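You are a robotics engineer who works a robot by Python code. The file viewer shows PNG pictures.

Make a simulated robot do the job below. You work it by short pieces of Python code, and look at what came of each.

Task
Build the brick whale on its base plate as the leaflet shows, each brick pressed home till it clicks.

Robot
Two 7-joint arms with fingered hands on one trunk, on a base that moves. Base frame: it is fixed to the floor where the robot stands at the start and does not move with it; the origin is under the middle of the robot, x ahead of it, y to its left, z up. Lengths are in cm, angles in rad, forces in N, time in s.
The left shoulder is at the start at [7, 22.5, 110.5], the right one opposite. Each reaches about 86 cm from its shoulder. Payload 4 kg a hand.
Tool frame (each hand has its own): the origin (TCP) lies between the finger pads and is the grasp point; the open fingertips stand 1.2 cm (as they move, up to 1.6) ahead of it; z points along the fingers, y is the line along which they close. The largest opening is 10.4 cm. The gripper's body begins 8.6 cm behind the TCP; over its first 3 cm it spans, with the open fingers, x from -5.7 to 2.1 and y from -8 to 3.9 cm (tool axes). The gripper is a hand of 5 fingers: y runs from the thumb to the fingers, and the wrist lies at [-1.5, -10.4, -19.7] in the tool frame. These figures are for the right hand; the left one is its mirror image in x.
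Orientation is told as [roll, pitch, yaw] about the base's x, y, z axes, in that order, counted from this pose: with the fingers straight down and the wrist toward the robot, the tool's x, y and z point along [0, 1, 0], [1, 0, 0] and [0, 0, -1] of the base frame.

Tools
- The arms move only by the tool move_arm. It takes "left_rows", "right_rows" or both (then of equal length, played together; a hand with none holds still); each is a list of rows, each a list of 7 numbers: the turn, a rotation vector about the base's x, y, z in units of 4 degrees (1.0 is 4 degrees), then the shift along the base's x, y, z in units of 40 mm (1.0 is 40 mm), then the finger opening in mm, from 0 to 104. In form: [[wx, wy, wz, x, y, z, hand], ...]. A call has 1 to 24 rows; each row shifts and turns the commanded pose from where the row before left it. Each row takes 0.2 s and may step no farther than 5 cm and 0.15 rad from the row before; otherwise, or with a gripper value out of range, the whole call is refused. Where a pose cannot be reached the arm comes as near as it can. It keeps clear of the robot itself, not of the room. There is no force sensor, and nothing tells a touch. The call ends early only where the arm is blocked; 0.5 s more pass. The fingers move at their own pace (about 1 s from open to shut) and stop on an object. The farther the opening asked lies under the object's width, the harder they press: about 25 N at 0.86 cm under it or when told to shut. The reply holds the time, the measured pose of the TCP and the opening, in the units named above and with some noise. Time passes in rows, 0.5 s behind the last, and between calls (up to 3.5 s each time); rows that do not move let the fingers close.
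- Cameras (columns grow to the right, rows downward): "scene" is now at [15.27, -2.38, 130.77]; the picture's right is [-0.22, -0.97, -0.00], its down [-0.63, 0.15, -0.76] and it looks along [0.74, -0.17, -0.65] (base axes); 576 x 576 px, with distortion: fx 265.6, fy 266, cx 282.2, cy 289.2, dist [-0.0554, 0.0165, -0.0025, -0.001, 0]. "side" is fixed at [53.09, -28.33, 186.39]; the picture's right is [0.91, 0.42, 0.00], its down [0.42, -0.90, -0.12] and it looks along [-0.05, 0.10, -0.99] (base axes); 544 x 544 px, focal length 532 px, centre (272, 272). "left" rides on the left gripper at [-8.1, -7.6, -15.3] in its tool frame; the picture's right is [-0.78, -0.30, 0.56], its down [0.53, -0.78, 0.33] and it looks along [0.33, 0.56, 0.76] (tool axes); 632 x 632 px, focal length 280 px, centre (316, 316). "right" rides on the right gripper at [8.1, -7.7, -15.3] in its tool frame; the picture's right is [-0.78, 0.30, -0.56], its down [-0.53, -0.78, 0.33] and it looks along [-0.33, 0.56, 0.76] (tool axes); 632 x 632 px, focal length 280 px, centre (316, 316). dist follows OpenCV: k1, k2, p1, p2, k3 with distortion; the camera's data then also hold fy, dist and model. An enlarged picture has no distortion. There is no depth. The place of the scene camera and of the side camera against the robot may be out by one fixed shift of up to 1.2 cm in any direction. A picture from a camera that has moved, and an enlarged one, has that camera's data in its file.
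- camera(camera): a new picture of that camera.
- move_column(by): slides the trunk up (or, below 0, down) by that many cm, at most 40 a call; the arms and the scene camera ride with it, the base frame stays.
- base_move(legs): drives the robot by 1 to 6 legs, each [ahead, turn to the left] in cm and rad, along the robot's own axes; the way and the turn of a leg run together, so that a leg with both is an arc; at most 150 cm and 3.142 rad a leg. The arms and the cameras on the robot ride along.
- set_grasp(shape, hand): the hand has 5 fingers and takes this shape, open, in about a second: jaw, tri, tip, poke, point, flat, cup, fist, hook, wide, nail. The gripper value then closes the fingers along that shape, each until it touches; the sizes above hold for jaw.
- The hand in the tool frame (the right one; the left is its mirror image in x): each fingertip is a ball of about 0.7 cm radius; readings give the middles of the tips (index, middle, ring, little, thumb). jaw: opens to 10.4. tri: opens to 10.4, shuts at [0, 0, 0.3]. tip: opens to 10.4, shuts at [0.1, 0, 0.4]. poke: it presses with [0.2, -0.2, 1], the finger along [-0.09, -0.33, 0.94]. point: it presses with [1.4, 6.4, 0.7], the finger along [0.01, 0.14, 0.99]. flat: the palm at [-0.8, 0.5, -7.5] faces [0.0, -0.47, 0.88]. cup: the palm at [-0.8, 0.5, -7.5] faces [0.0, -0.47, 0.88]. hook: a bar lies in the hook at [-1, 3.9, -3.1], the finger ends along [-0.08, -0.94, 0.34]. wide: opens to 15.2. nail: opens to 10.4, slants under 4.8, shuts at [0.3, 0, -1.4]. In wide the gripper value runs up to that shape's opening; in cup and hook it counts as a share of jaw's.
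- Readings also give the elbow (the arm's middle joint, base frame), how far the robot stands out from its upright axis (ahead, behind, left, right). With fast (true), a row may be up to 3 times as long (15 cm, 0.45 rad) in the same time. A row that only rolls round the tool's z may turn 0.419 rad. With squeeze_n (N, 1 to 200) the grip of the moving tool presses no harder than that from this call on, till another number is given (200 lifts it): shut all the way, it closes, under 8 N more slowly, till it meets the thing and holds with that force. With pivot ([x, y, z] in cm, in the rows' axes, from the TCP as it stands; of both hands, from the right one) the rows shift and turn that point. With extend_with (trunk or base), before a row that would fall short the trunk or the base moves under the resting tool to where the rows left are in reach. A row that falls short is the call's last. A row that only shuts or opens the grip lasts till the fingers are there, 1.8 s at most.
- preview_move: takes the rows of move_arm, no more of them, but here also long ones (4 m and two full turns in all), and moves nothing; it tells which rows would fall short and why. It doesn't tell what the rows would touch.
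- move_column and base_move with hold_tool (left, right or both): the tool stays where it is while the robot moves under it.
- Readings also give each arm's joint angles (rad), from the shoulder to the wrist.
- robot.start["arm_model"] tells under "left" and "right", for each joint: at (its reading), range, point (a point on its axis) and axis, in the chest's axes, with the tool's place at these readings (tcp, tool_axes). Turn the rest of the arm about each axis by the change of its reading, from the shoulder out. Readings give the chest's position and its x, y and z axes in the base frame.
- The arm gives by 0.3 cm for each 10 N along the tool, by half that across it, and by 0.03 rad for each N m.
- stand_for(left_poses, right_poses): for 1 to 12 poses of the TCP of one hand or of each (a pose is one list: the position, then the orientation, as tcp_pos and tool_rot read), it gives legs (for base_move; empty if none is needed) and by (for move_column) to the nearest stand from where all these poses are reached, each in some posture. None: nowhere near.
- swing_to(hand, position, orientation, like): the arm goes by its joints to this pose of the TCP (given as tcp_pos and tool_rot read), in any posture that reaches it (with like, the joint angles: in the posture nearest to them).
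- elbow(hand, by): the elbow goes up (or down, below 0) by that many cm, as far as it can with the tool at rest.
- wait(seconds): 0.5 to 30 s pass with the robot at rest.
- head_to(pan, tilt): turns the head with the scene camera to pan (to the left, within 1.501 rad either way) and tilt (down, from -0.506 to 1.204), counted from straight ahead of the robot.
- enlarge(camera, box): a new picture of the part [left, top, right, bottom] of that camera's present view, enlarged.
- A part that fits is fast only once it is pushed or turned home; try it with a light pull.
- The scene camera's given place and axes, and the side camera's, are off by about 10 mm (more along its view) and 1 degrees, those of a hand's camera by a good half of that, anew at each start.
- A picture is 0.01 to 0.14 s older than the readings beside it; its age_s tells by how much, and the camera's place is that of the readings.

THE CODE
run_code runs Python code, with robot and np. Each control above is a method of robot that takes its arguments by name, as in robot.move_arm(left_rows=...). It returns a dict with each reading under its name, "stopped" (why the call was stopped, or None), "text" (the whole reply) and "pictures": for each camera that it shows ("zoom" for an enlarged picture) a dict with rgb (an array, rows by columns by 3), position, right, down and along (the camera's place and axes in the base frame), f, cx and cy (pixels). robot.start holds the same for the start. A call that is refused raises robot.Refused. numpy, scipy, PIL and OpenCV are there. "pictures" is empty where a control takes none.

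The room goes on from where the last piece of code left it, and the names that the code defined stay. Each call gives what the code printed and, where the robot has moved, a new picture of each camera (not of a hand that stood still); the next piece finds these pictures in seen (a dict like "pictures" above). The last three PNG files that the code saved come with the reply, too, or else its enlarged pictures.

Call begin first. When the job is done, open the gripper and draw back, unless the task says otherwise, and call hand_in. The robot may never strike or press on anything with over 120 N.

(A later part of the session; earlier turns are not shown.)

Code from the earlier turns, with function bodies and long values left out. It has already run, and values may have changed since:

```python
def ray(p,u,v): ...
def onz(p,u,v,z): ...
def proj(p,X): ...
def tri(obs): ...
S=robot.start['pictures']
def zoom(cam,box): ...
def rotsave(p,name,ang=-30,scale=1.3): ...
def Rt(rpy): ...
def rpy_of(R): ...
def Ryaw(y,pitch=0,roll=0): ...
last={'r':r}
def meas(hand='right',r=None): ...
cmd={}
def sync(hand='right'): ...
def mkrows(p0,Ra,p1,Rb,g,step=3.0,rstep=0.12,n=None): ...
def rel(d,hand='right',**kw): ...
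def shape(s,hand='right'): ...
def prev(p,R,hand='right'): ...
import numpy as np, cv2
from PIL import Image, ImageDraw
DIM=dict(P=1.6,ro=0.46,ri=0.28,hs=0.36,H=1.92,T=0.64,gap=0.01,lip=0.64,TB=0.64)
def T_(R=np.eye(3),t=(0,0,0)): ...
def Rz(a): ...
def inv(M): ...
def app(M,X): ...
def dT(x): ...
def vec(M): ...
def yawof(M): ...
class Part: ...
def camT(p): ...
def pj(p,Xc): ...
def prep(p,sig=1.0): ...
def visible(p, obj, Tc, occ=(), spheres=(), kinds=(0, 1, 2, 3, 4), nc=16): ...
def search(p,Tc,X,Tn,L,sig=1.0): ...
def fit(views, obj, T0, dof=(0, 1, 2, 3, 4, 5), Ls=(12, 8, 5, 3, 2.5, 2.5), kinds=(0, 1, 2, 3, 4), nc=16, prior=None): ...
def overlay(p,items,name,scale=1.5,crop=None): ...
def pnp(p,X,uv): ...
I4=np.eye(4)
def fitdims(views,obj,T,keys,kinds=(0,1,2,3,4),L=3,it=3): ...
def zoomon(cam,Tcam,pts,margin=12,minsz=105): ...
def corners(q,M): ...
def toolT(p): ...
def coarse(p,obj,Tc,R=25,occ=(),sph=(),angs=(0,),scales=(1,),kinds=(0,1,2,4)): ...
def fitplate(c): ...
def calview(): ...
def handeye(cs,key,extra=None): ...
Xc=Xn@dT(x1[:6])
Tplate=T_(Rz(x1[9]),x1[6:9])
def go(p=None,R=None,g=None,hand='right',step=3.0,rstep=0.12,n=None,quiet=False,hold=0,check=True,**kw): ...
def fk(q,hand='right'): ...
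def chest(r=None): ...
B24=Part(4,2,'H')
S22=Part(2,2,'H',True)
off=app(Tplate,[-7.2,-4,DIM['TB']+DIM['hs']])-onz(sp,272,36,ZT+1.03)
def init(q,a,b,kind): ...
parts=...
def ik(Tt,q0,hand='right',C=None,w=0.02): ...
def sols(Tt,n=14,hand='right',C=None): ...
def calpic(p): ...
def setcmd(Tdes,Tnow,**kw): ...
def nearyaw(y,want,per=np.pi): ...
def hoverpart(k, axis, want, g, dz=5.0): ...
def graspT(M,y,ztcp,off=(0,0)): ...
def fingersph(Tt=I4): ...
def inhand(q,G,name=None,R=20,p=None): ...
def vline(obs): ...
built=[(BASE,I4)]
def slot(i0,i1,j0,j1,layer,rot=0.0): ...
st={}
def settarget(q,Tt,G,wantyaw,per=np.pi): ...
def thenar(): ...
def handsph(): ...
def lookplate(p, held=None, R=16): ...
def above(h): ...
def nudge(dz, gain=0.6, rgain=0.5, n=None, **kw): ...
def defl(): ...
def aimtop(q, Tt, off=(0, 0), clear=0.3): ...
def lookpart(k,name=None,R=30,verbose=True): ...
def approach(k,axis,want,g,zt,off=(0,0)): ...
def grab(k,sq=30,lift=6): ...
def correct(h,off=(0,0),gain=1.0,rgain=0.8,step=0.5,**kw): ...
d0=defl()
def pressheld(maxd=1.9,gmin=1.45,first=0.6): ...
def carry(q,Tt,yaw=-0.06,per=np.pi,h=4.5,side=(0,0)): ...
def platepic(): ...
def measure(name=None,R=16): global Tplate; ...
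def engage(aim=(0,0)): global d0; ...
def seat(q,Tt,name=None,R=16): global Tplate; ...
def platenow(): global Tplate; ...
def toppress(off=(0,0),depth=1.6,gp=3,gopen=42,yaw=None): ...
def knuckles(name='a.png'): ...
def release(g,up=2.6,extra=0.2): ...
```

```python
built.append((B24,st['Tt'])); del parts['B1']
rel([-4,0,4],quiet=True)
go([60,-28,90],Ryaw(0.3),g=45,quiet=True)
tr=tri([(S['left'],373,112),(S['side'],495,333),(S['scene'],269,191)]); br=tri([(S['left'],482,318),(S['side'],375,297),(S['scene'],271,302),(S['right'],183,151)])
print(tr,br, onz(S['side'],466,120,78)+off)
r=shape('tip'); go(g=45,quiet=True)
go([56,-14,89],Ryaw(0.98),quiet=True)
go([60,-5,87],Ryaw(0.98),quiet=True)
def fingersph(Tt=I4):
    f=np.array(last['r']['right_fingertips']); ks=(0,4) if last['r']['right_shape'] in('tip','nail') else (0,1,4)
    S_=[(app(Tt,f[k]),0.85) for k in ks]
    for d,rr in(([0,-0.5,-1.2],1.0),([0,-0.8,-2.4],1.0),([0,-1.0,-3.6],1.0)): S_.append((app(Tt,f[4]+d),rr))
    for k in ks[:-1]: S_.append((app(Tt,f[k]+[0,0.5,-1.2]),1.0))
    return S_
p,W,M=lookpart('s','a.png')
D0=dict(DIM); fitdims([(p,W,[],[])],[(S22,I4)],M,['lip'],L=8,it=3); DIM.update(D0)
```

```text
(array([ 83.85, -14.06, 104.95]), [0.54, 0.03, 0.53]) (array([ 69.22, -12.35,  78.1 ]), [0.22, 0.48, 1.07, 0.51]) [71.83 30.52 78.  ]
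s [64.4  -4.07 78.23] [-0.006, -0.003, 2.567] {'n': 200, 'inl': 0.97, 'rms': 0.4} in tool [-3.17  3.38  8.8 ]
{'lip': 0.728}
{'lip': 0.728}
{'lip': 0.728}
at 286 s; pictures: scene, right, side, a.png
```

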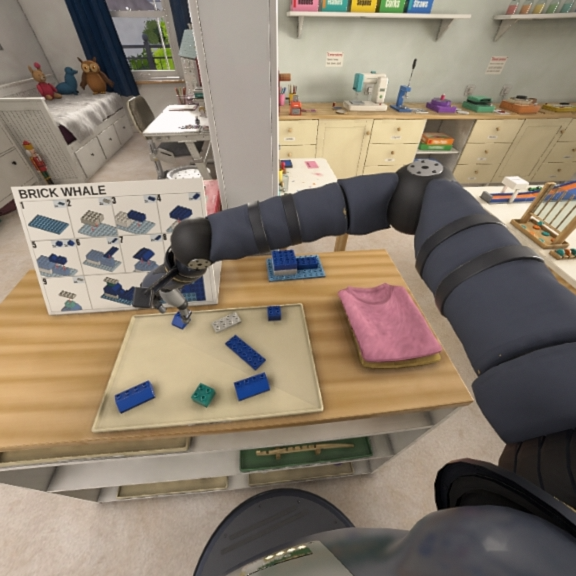

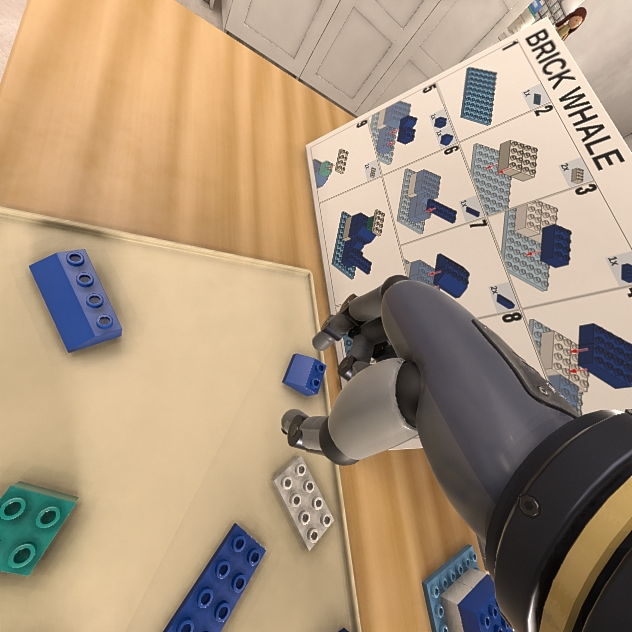

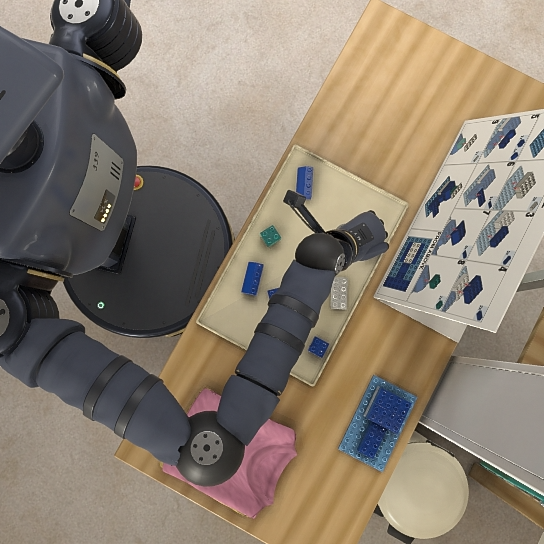

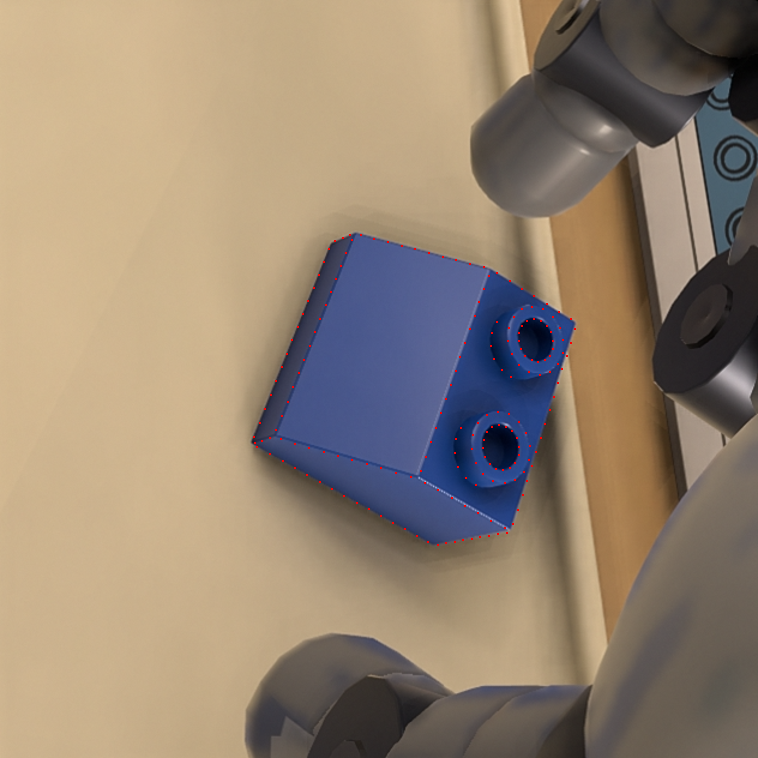

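```python
DIM['lip']=0.73
b=approach('s',1,1.0,42,1.7,off=(-0.3,0))
assert abs(b[0])<0.3 and abs(b[1])<0.3
```

```text
s [64.5  -3.74 78.56] [-0.003, 0.001, 2.568] {'n': 200, 'inl': 0.85, 'rms': 0.41} in tool [0.25 0.03 7.4 ]
s [64.58 -4.03 78.3 ] [-0.003, 0.001, 2.567] {'n': 189, 'inl': 0.87, 'rms': 0.41} in tool [0.3  0.07 5.46]
s [64.45 -3.94 78.06] [-0.003, -0.002, 2.567] {'n': 187, 'inl': 0.96, 'rms': 0.47} in tool [0.25 0.09 3.93]
s [64.48 -3.89 78.2 ] [0.006, -0.005, 2.563] {'n': 200, 'inl': 0.84, 'rms': 0.42} in tool [0.32 0.02 1.82]
grasp point in tool [0.02 0.02 1.82] defl 0.18
at 290 s; pictures: scene, right, side, a.png
```

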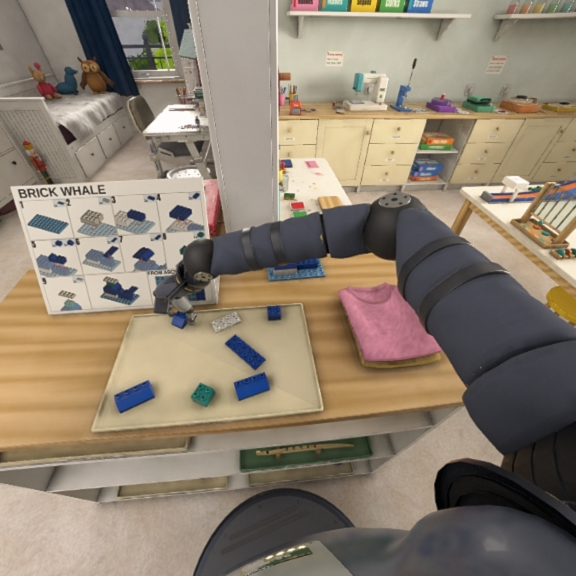

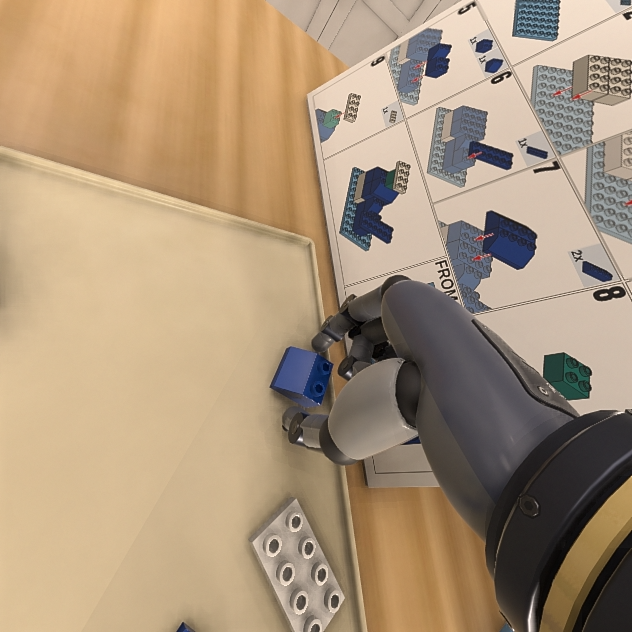

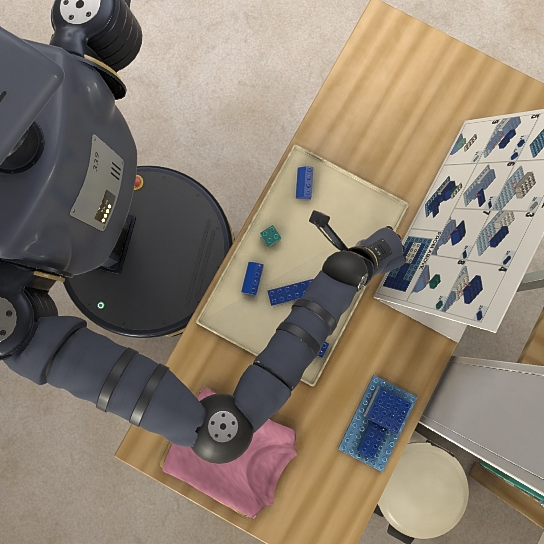

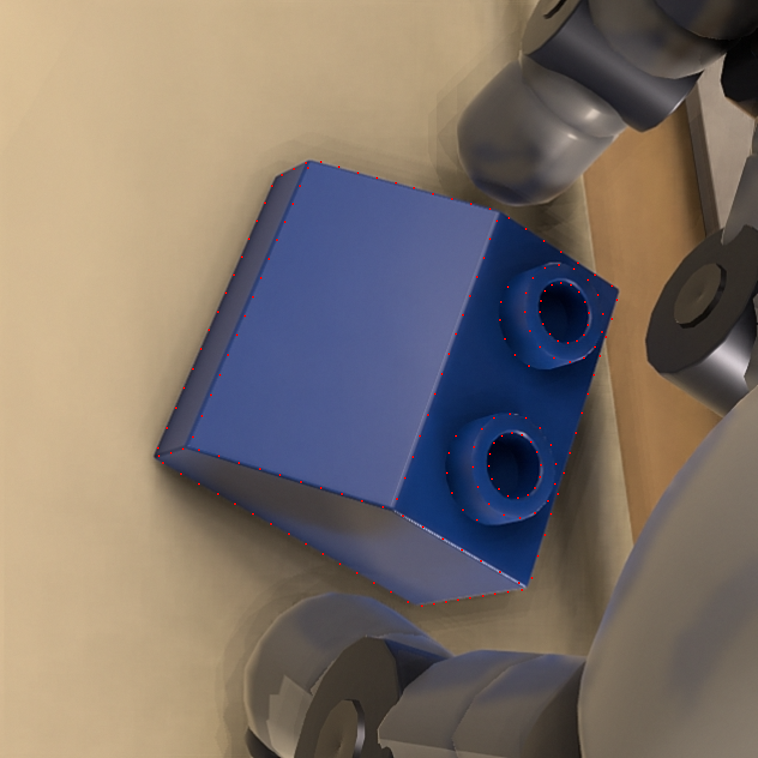

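```python
rel([0,0,-0.12],quiet=True)
grab('s',sq=15,lift=6)
go([58,-15,87],Ryaw(1.3),quiet=True)
go([55.5,-27,86],Ryaw(2.25))
print(last['r']['right_joint angles'],last['r']['right_elbow'])
st['G']=inhand(S22,st['G'],'a.png')
```

```text
w 2.64 [[0.1, 2.01, 0.38], [-0.94, -0.38, -4.98], [0.06, -2.12, 0.32]]
in hand [ 0.25 -0.03  1.52] up axis (mrad) [-4. 10.] yaw 0.0136 {'n': 173, 'inl': 0.86, 'rms': 0.45}
w 2.58
right cmd [ 55.5 -27.   86. ] err [-0.04 -0.22  0.38] rerr [ 8. -2. -2.] w 2.49
[1.524, 0.871, -1.637, 1.737, 2.152, -1.258, -1.321] [46.39, -60.41, 109.28]
in hand [ 0.36 -0.03  1.53] up axis (mrad) [-12.   9.] yaw 0.0116 {'n': 170, 'inl': 0.76, 'rms': 0.43}
at 298 s; pictures: scene, right, side, b.png, a.png
```

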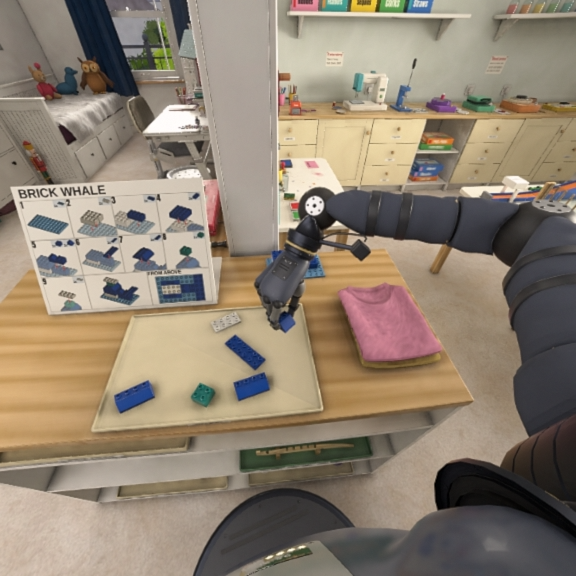

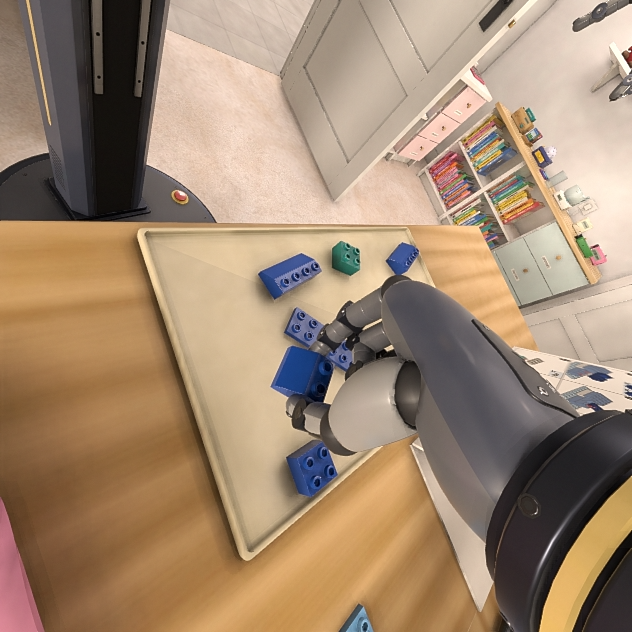

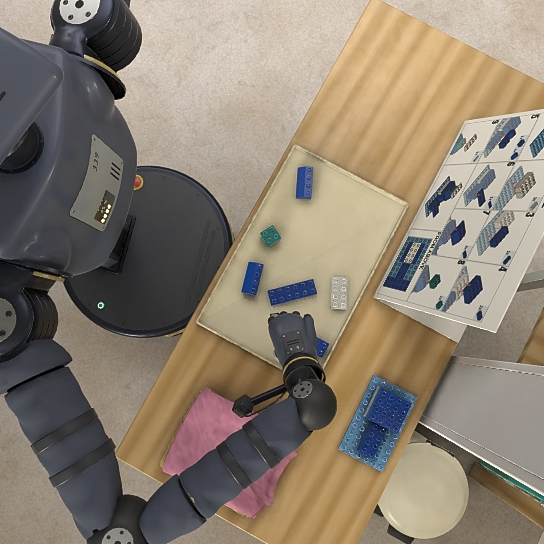

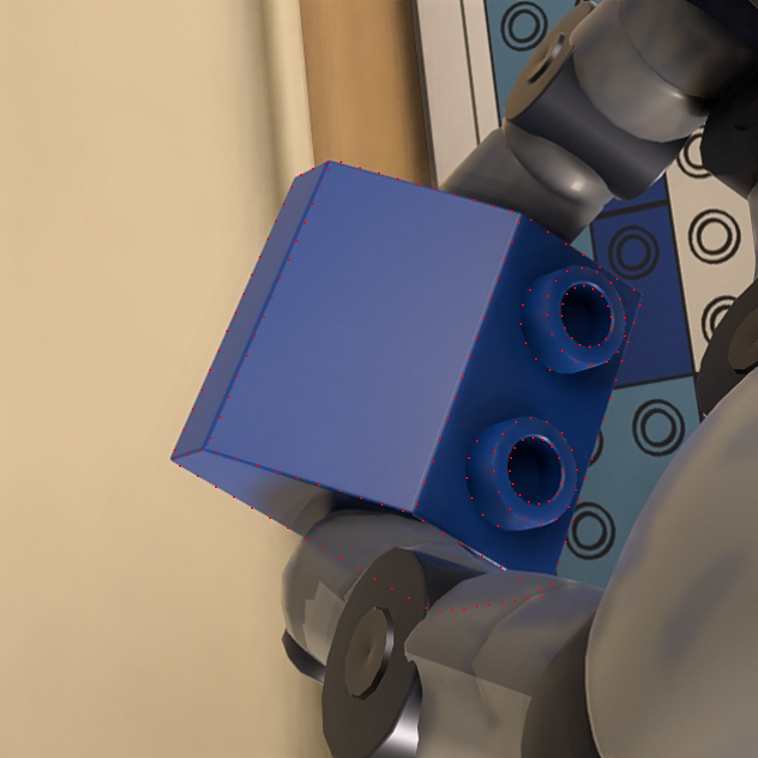

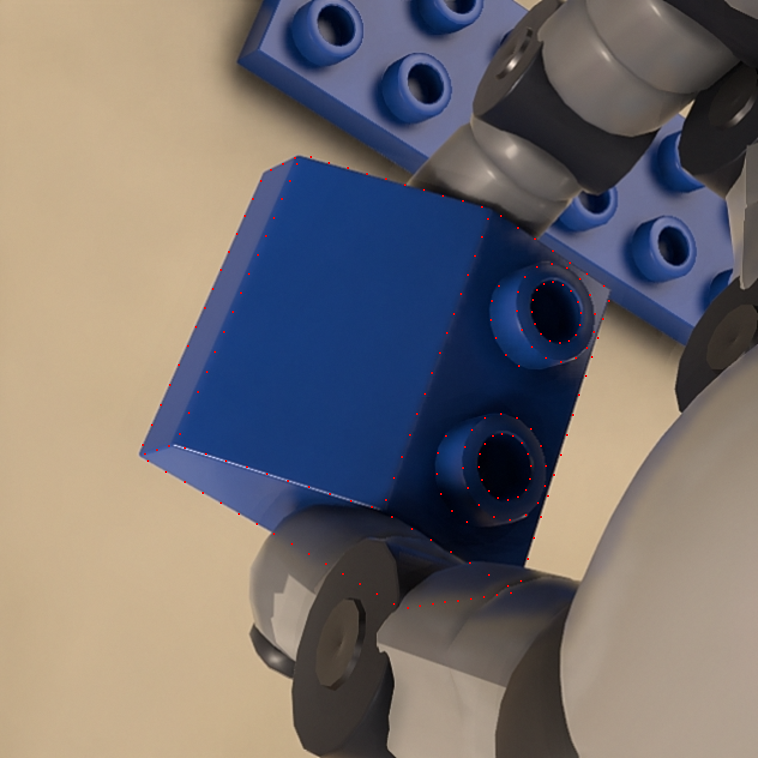

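```python
DIM['lip']=0.65
def setdown(k,g,zfloor=78.25):
    G=st['G']; rel([0,0,zfloor+G[2,3]+0.8-meas()[0][2]],step=1.0,quiet=True)
    rel([0,0,zfloor+G[2,3]-0.08-meas()[0][2]],step=0.3,quiet=True)
    mp,mR=meas(); M=T_(mR,mp)@G; parts[k][1]=T_(Rz(yawof(M)),[M[0,3],M[1,3],zfloor])
    go(g=g,quiet=True); rel([0,0,2],step=0.7,quiet=True); rel([0,0,4],quiet=True); lookpart(k)
setdown('s',45)
go(R=Ryaw(0.7),quiet=True)
prev(cmd['right']['p'],Ryaw(-0.9))
```

```text
s [ 55.1  -27.21  78.31] [-0.004, -0.005, -2.448] {'n': 200, 'inl': 0.87, 'rms': 0.41} in tool [0.25 0.02 7.26]
every row is in reach
right fingertips at the last pose, as now bent (base frame): [[57.3, -29.4, 85.2], [54.5, -27.4, 90.3], [53.0, -28.1, 91.2], [52.1, -28.7, 91.8], [53.5, -24.7, 85.3]]
at 308 s; pictures: scene, right, side, 666_zoom.png
```

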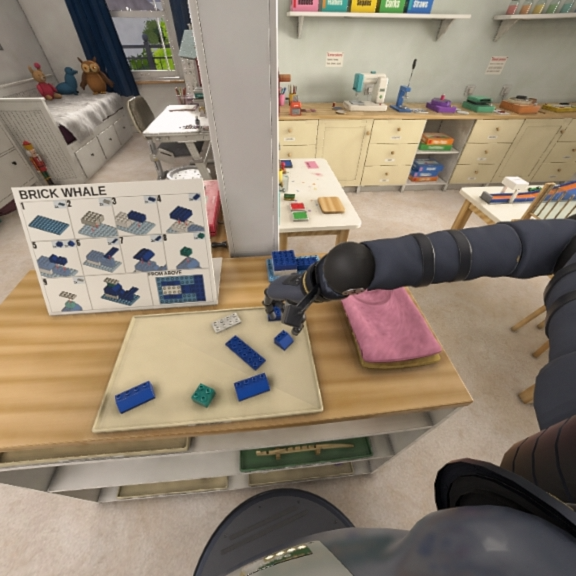

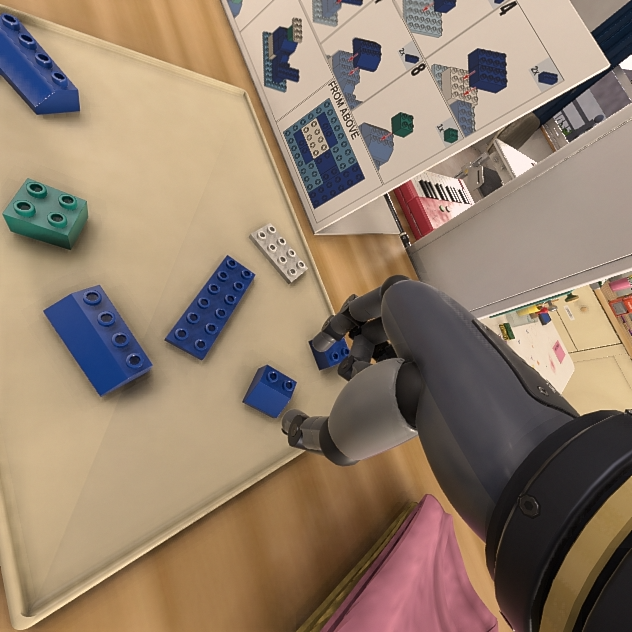

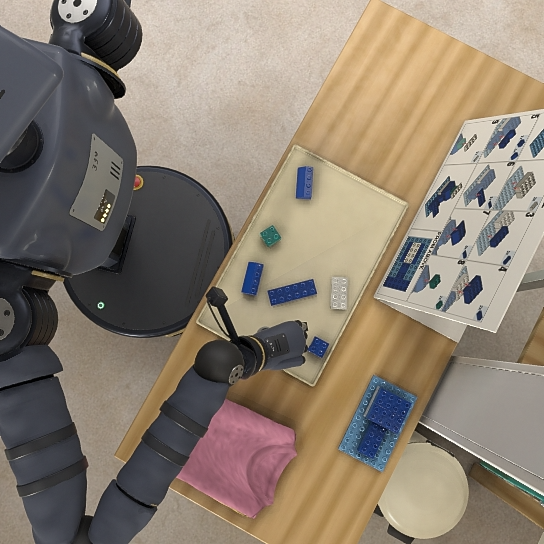

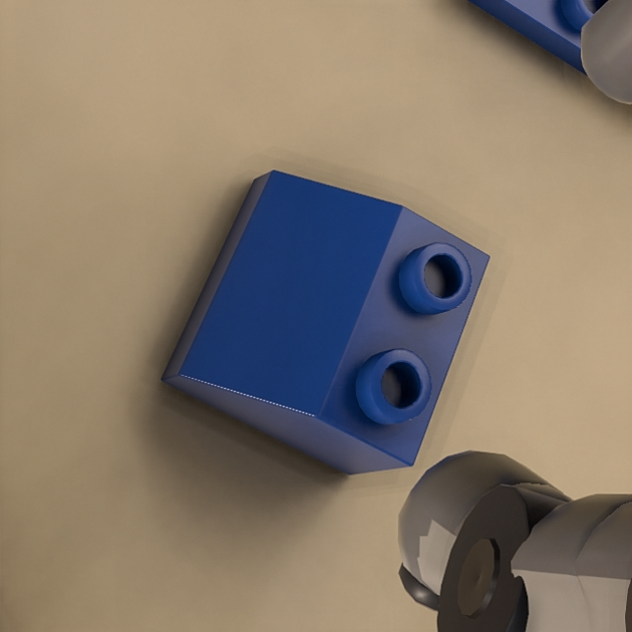

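```python
go(R=Ryaw(-0.88),quiet=True)
b=approach('s',1,-0.88,43,1.5,off=(-0.12,0))
assert abs(b[0])<0.25 and abs(b[1])<0.3
grab('s',sq=22,lift=8)
carry(S22,slot(5,6,2,3,1,0),per=2*np.pi,h=4.0,side=(0.6,0))
correct(2.7,(0.4,0)); measure()
correct(1.2,(0.3,0)); measure()
correct(0.65,(0.08,0)); measure('a.png');
```

```text
s [ 55.08 -27.35  78.33] [-0.0, -0.007, -2.45] {'n': 204, 'inl': 0.87, 'rms': 0.33} in tool [0.15 0.1  7.37]
s [ 55.09 -27.36  78.11] [-0.003, -0.006, -2.449] {'n': 194, 'inl': 0.86, 'rms': 0.39} in tool [-0.07 -0.08  5.46]
s [ 55.11 -27.3   78.31] [-0.002, -0.007, -2.448] {'n': 190, 'inl': 0.84, 'rms': 0.4} in tool [-0.16 -0.05  3.92]
s [ 55.12 -27.31  78.35] [-0.001, -0.007, -2.448] {'n': 206, 'inl': 0.8, 'rms': 0.45} in tool [-0.29  0.04  1.51]
grasp point in tool [-0.17  0.04  1.51] defl 0.26
w 2.4 [[0.3, 1.86, 0.36], [-0.92, -0.3, -5.27], [-0.29, -2.12, 0.32]]
in hand [ 0.06 -0.18  1.45] up axis (mrad) [-43.   8.] yaw -3.1366 {'n': 169, 'inl': 0.8, 'rms': 0.47}
w 2.34
in hand [ 0.06 -0.18  1.47] up axis (mrad) [-40.   7.] yaw -3.1319 {'n': 169, 'inl': 0.89, 'rms': 0.43}
tool yaw -0.021
off [0.713, -0.133, 3.986] rot [ -3.   2. -12.] | G [ 0.08 -0.19  1.46] | plate [ 79.7  -34.82  77.9 ] -1.602 | 0.89 0.86 169
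off [0.405, 0.012, 2.677] rot [ 5. -6.  8.] | G [ 0.07 -0.18  1.47] | plate [ 79.78 -34.78  78.01] -1.604 | 0.89 0.86 172
off [0.316, -0.062, 1.284] rot [0. 4. 4.] | G [ 0.07 -0.19  1.44] | plate [ 79.75 -34.72  77.87] -1.601 | 0.87 0.85 172
off [0.118, 0.023, 0.527] rot [  2. -10.   7.] | G [ 0.03 -0.16  1.48] | plate [ 79.78 -34.68  77.95] -1.603 | 0.89 0.86 144
at 327 s; pictures: scene, right, side, b.png, a.png
```

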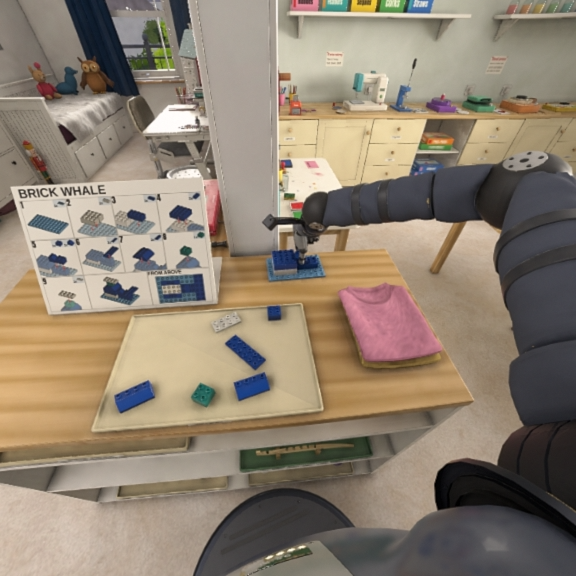

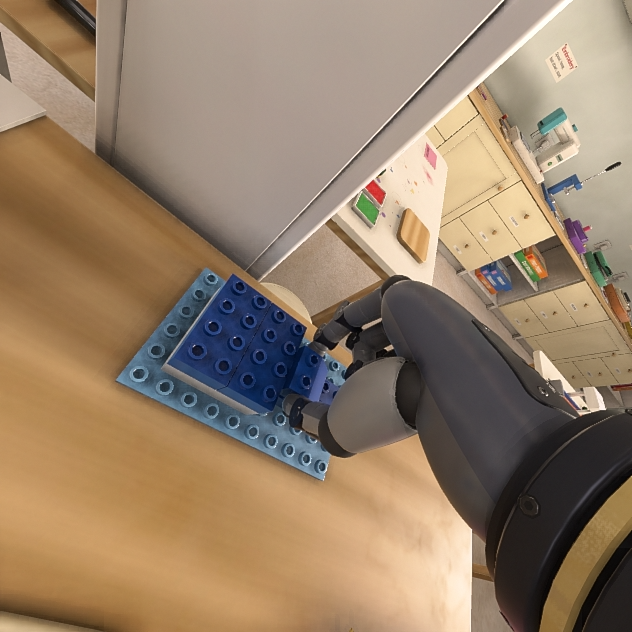

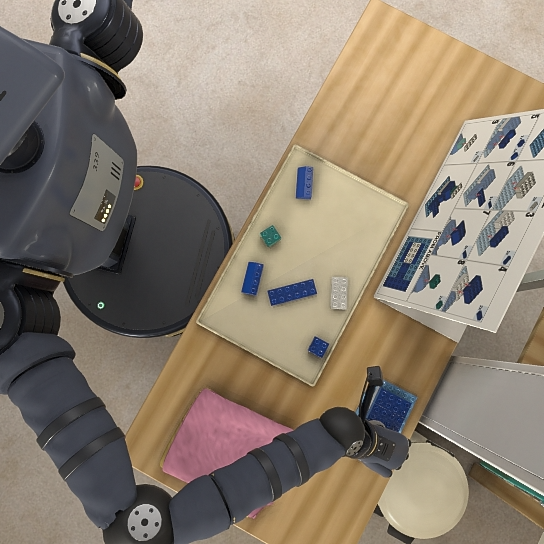

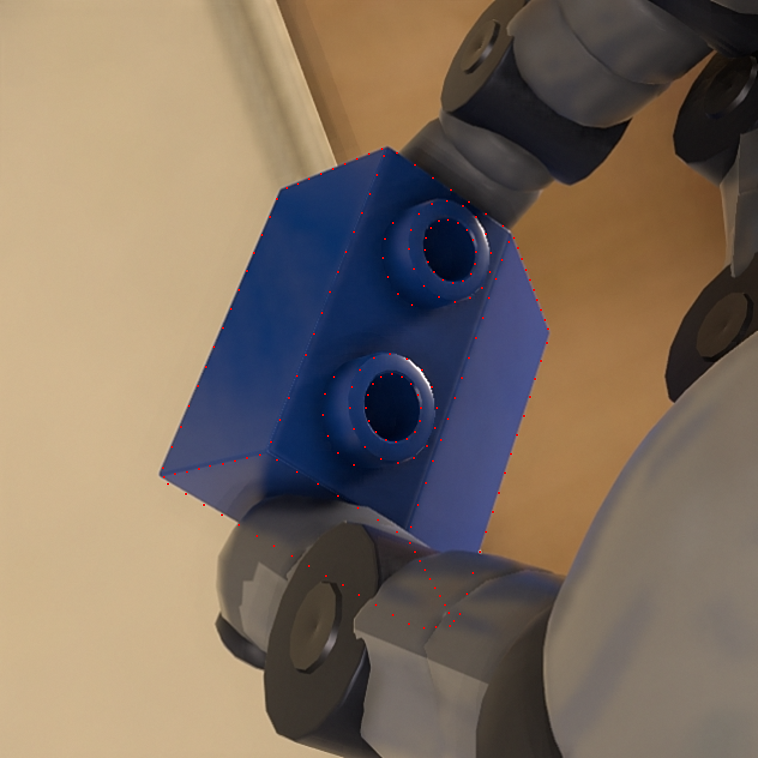

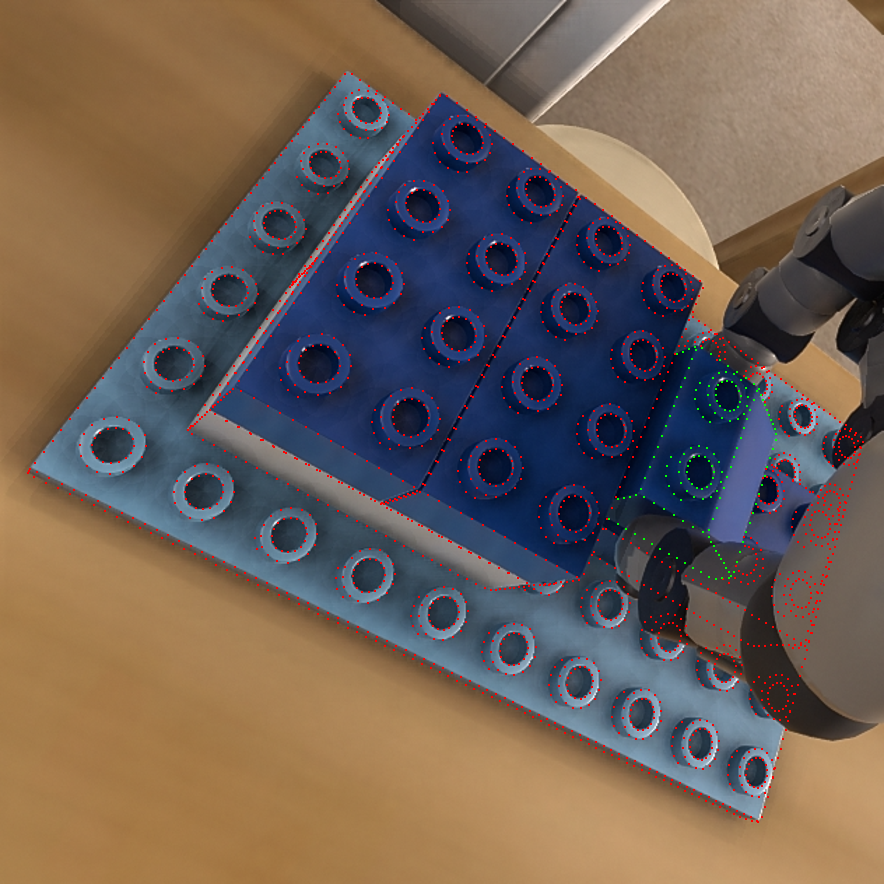

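```python
engage((0.04,0.0)); pressheld(maxd=1.2,gmin=1.1,first=0.3)
print(last['r']['right_fingertips'])
```

```text
off [0.109, 0.01, 0.558] rot [ 2. -8.  6.] | G [ 0.03 -0.16  1.48] | plate [ 79.69 -34.7   77.84] -1.609 | 0.89 0.86 144
off [0.047, -0.026, 0.468] rot [-12.   2.  -5.] | G [ 0.06 -0.2   1.44] | plate [ 79.73 -34.71  77.96] -1.603 | 0.88 0.89 142
off [0.025, -0.013, 0.364] rot [-12.  -8.  -3.] | G [ 0.05 -0.21  1.42] | plate [ 79.86 -34.65  77.92] -1.602 | 0.89 0.87 141
off [0.032, -0.005, 0.327] rot [ -4. -19.  -3.] | G [ 0.02 -0.2   1.41] | plate [ 79.87 -34.73  77.88] -1.603 | 0.89 0.89 140
off [0.028, -0.009, 0.329] rot [ -3. -15.  -3.] | G [ 0.03 -0.21  1.38] | plate [ 79.65 -34.72  77.93] -1.601 | 0.88 0.87 138
   defl 0.62
off [0.042, 0.013, 0.268] rot [  5. -27.  -2.] | G [-0.01 -0.18  1.37] | plate [ 79.79 -34.74  77.81] -1.602 | 0.89 0.82 137
   defl 0.76
off [0.059, 0.026, 0.145] rot [ 11. -38.  -1.] | G [-0.03 -0.18  1.38] | plate [ 79.76 -34.8   77.8 ] -1.603 | 0.88 0.82 137
   defl 0.73
off [0.079, 0.048, -0.047] rot [  6. -28.  -3.] | G [-0.07 -0.17  1.39] | plate [ 79.74 -34.79  77.96] -1.603 | 0.89 0.79 134
   defl 0.96
[[0.23, 1.83, 0.42], [-0.89, -0.19, -5.79], [-2.53, -0.37, -6.49], [-3.7, -0.61, -7.06], [0.24, -2.15, 0.32]]
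at 331 s; pictures: scene, right, side, a.png
```

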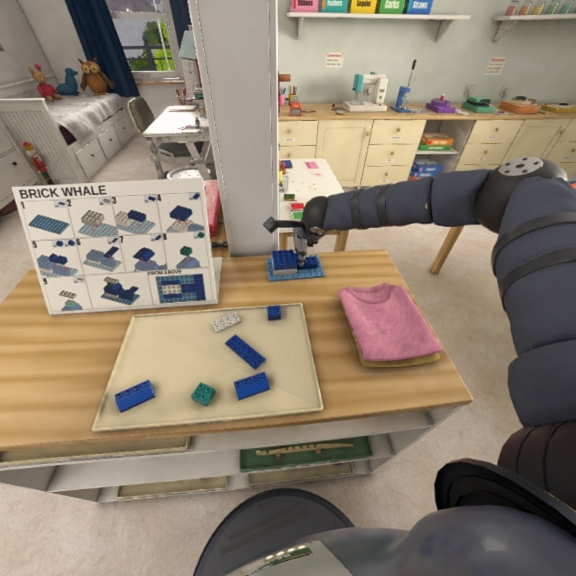

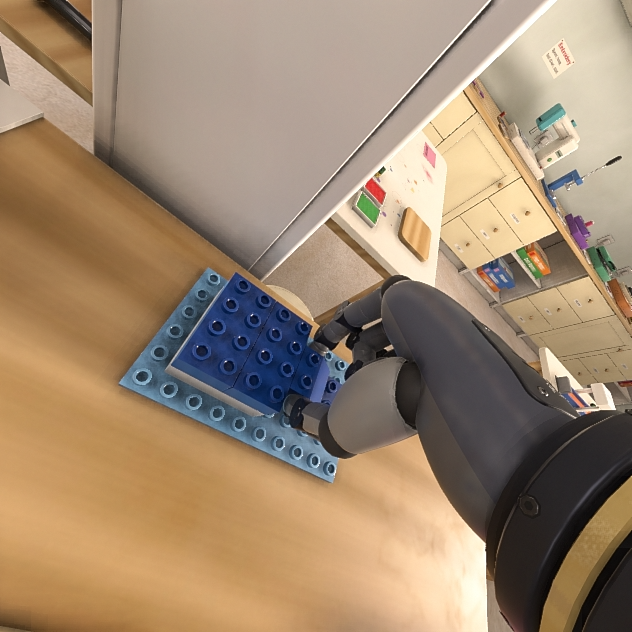

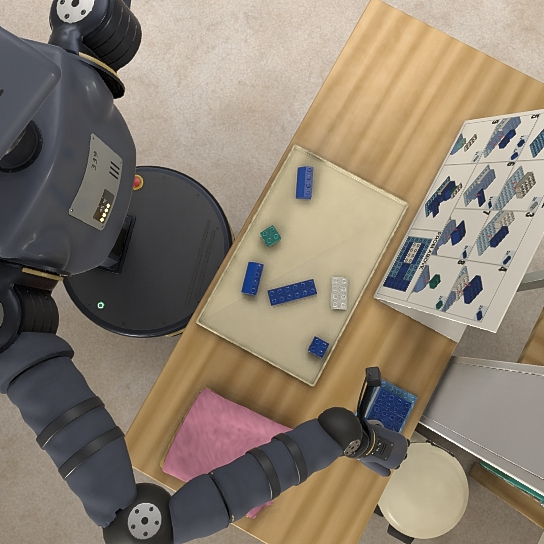

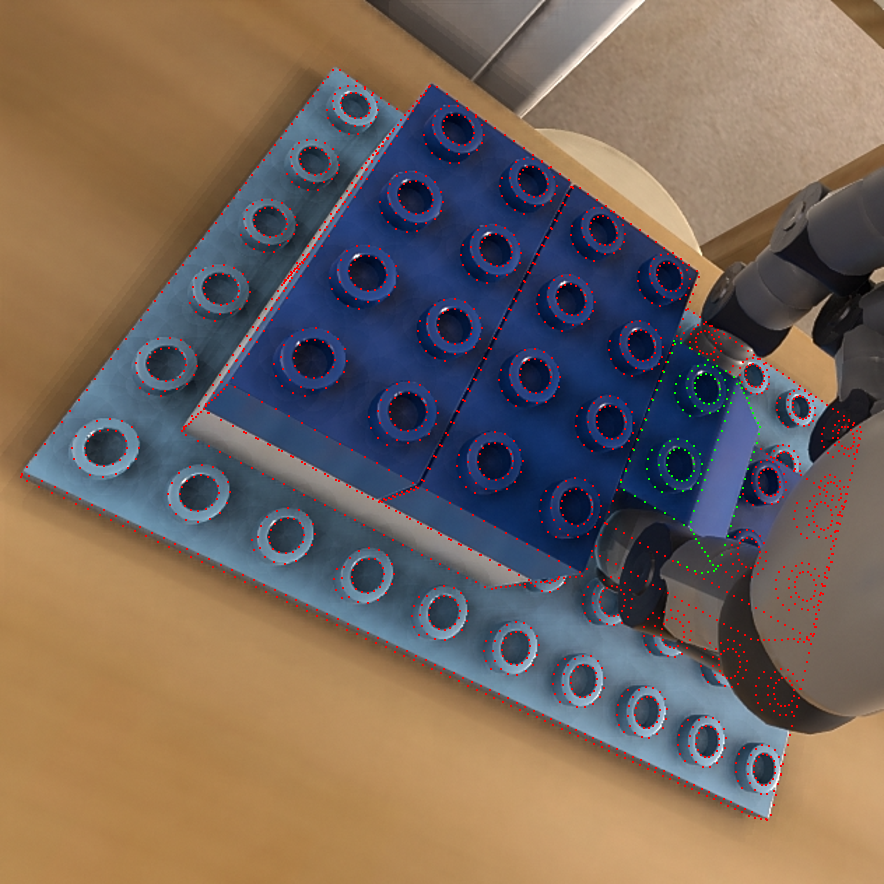

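```python
E=release(42,extra=0.3)
rel([-1,-5,1.0],quiet=True); E=seat(st['q'],st['Tt'],'b.png')
sc=robot.camera(camera='scene')['pictures']['scene']; uv=proj(sc,app(Tplate,[1,0,2.5]))[0]
zs=zoom('scene',[uv[0]-24,uv[1]-24,uv[0]+24,uv[1]+24]); Image.fromarray(zs['rgb']).save('c.png')
```

```text
SEAT [0.015, -0.016, 0.02] rot [-6. -9. -2.] | plate [ 79.72 -34.94  78.18] -1.6 | 0.9 0.85 151
SEAT [0.045, 0.083, -0.14] rot [  1. -13.   3.] | plate [ 79.74 -34.78  77.96] -1.6 | 0.93 0.82 162
at 337 s; pictures: scene, right, side, a.png, b.png, c.png
```

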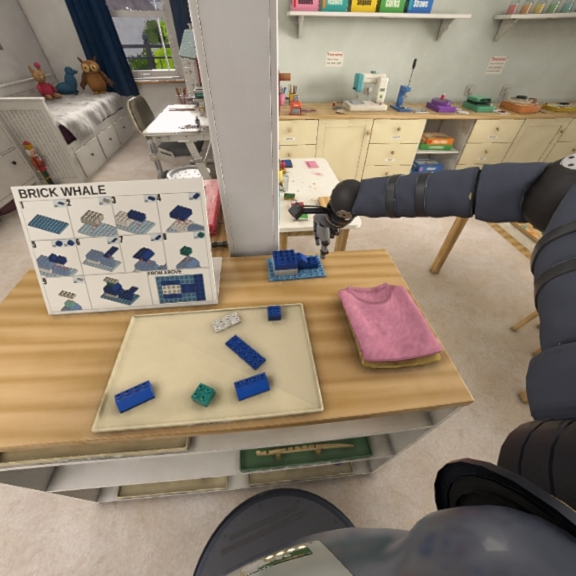

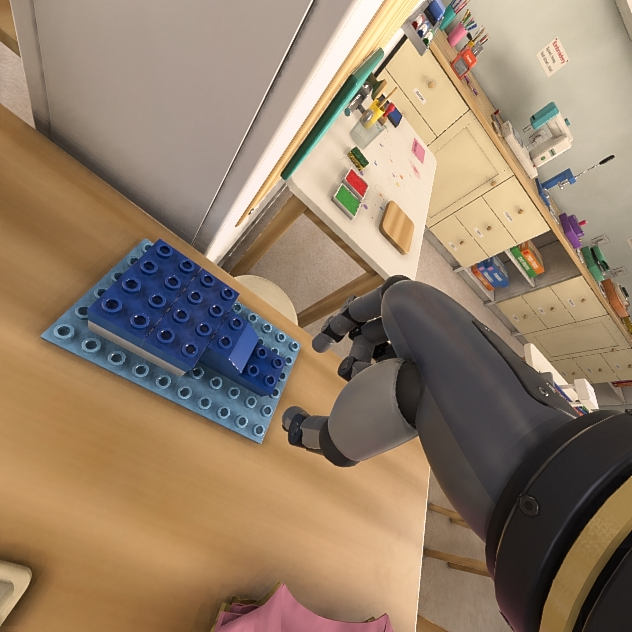

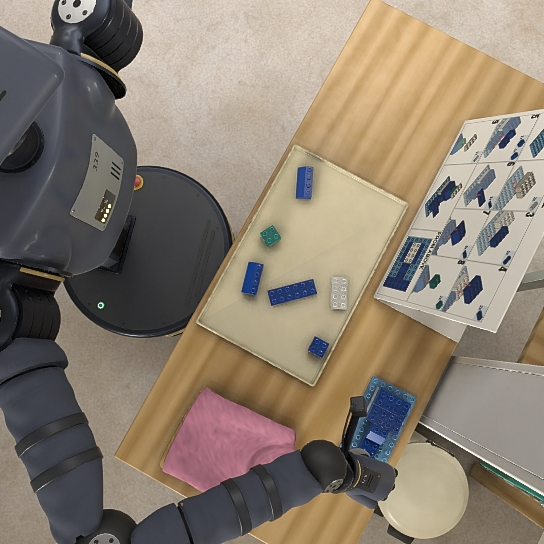

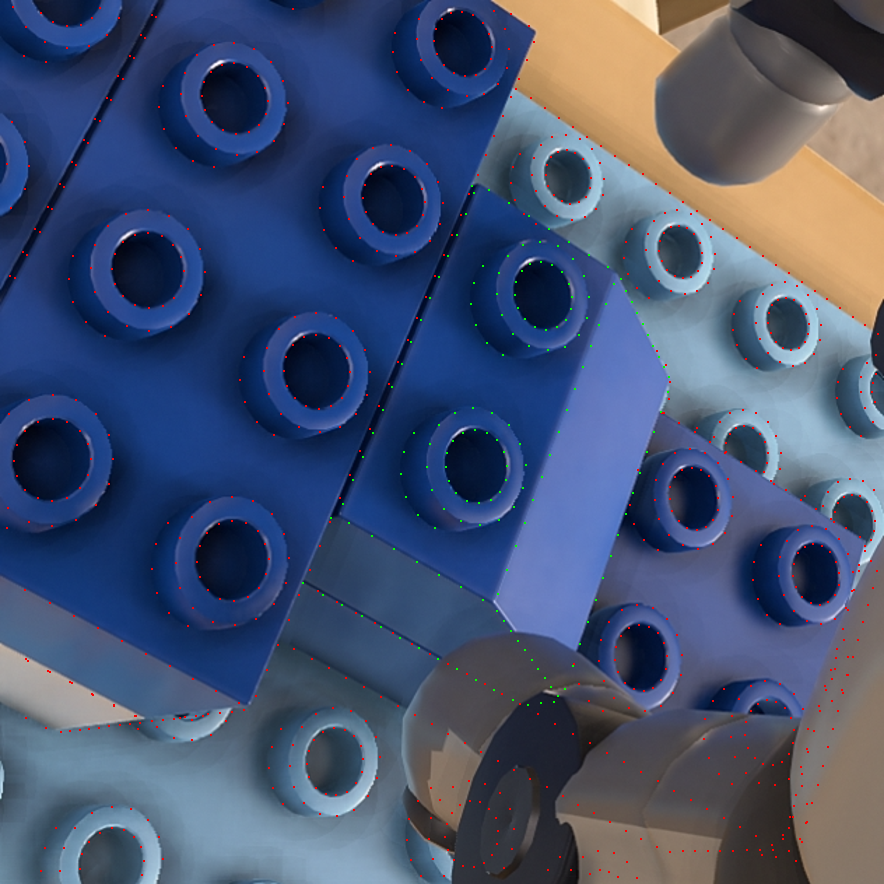

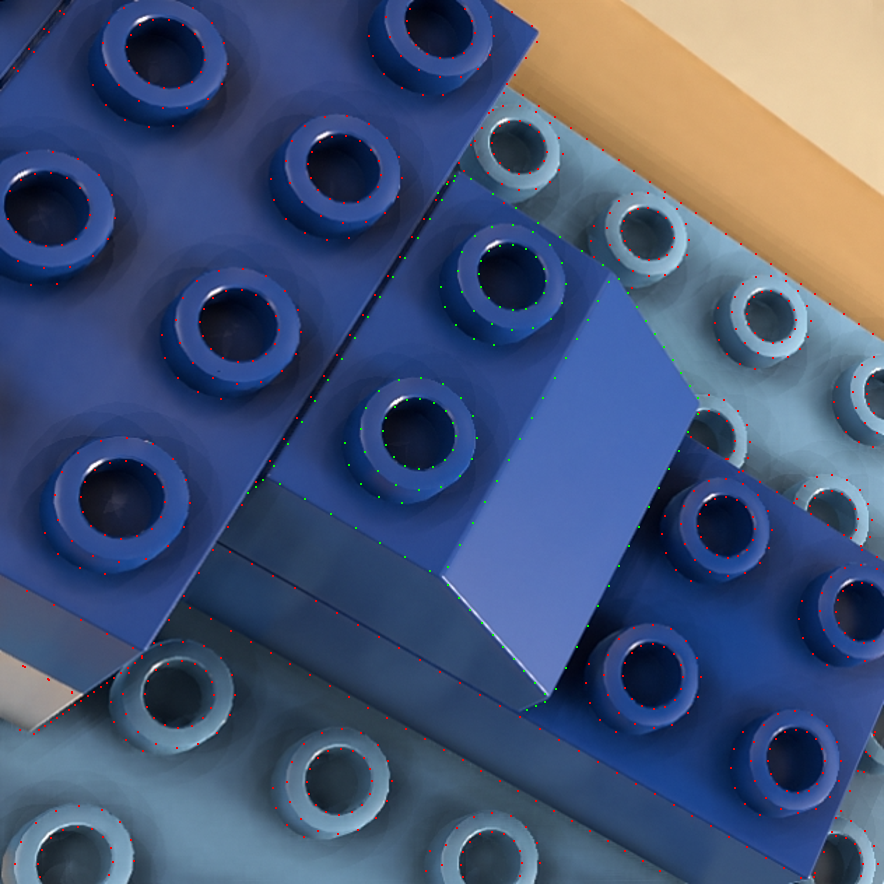

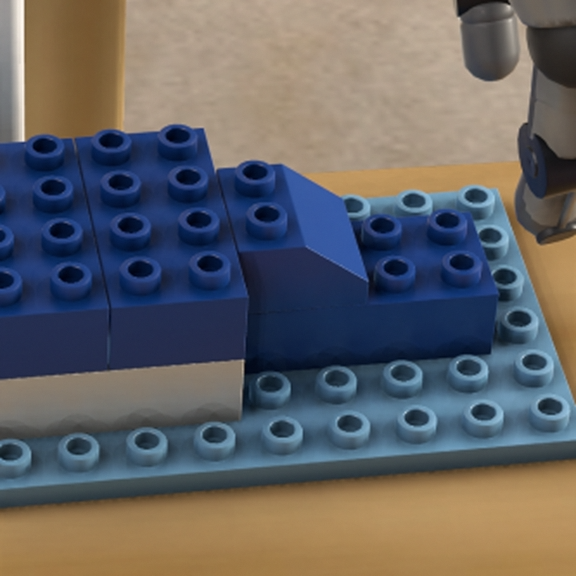

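```python
def seat(q,Tt,name=None,R=16):
    global Tplate
    W=inv(Xc); p=platepic()
    Pt,i1=lookplate(p,(q,inv(toolT(p))@Tplate@Tt),R); Tp=toolT(p)@Pt
    if i1['inl']>0.6: Tplate=T_(Rz(yawof(Tp)),Tp[:3,3])
    else: overlay(p,[(built,W@Pt,[],'red')],'bad.png'); raise RuntimeError('poor plate fit')
    p2=zoomon('right',Xc,corners(q,Pt@Tt),margin=8); occ=[(a,Pt@b) for a,b in built]
    Tc=coarse(p2,[(q,I4)],W@Pt@Tt,R=12,occ=[(a,W@b) for a,b in occ],sph=[(app(W,c),r) for c,r in handsph()])
    G,i2=fit([(p2,W,occ,handsph())],[(q,I4)],Xc@Tc,Ls=(7,5,4,3,2.5,2.5))
    G3,i3=fit([(p2,W,occ,handsph())],[(q,I4)],Pt@Tt,dof=(2,3,4),Ls=(7,5,4,3,2.5))
    E=inv(Pt@T_(t=Tt[:3,3]))@G@inv(T_(Tt[:3,:3])); E3=inv(Pt@T_(t=Tt[:3,3]))@G3@inv(T_(Tt[:3,:3])); st.update(Pt=Pt,p=p,p2=p2,Es=E)
    print('SEAT free',np.round(E[:3,3],3).tolist(),np.round(1000*vec(E)[3:]),'| on studs: gap',round(E3[2,3],3),'tilt',np.round(1000*vec(E3)[3:5]),'| plate',Tp[:3,3],round(yawof(Tp),3),'|',i1['inl'],i2['inl'],i3['inl'],i2['n'])
    if name: overlay(p2,[(built,W@Pt,[(q,W@Pt@Tt)],'red'),([(q,I4)],W@Pt@Tt,[(a,W@b) for a,b in occ],'lime')],name,scale=1.4)
    return E
seat(st['q'],st['Tt'])
c=app(Tplate,st['Tt'][:3,3]+[-0.7,0,2.35+2.3]); go(c,Ryaw(-0.03),quiet=True)
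E=toppress(off=(-0.65,0),depth=1.2,gp=2,gopen=50)
```

```text
SEAT free [0.046, 0.083, -0.14] [  1. -13.   2.] | on studs: gap 0.01 tilt [-1. -3.] | plate [ 79.74 -34.78  77.96] -1.6 | 0.92 0.82 0.78 162
pressed at [-0.72  0.25  2.83] defl 0.64
Traceback (most recent call last):
  File "code64", line 18, in <module>
    E=toppress(off=(-0.65,0),depth=1.2,gp=2,gopen=50)
  File "code49", line 29, in toppress
    return seat(q,Tt,'a.png')
  File "code64", line 7, in seat
    else: overlay(p,[(built,W@Pt,[],'red')],'bad.png'); raise RuntimeError('poor plate fit')
                                                        ^^^^^^^^^^^^^^^^^^^^^^^^^^^^^^^^^^^^
RuntimeError: poor plate fit
at 348 s; pictures: scene, right, side, bad.png
```

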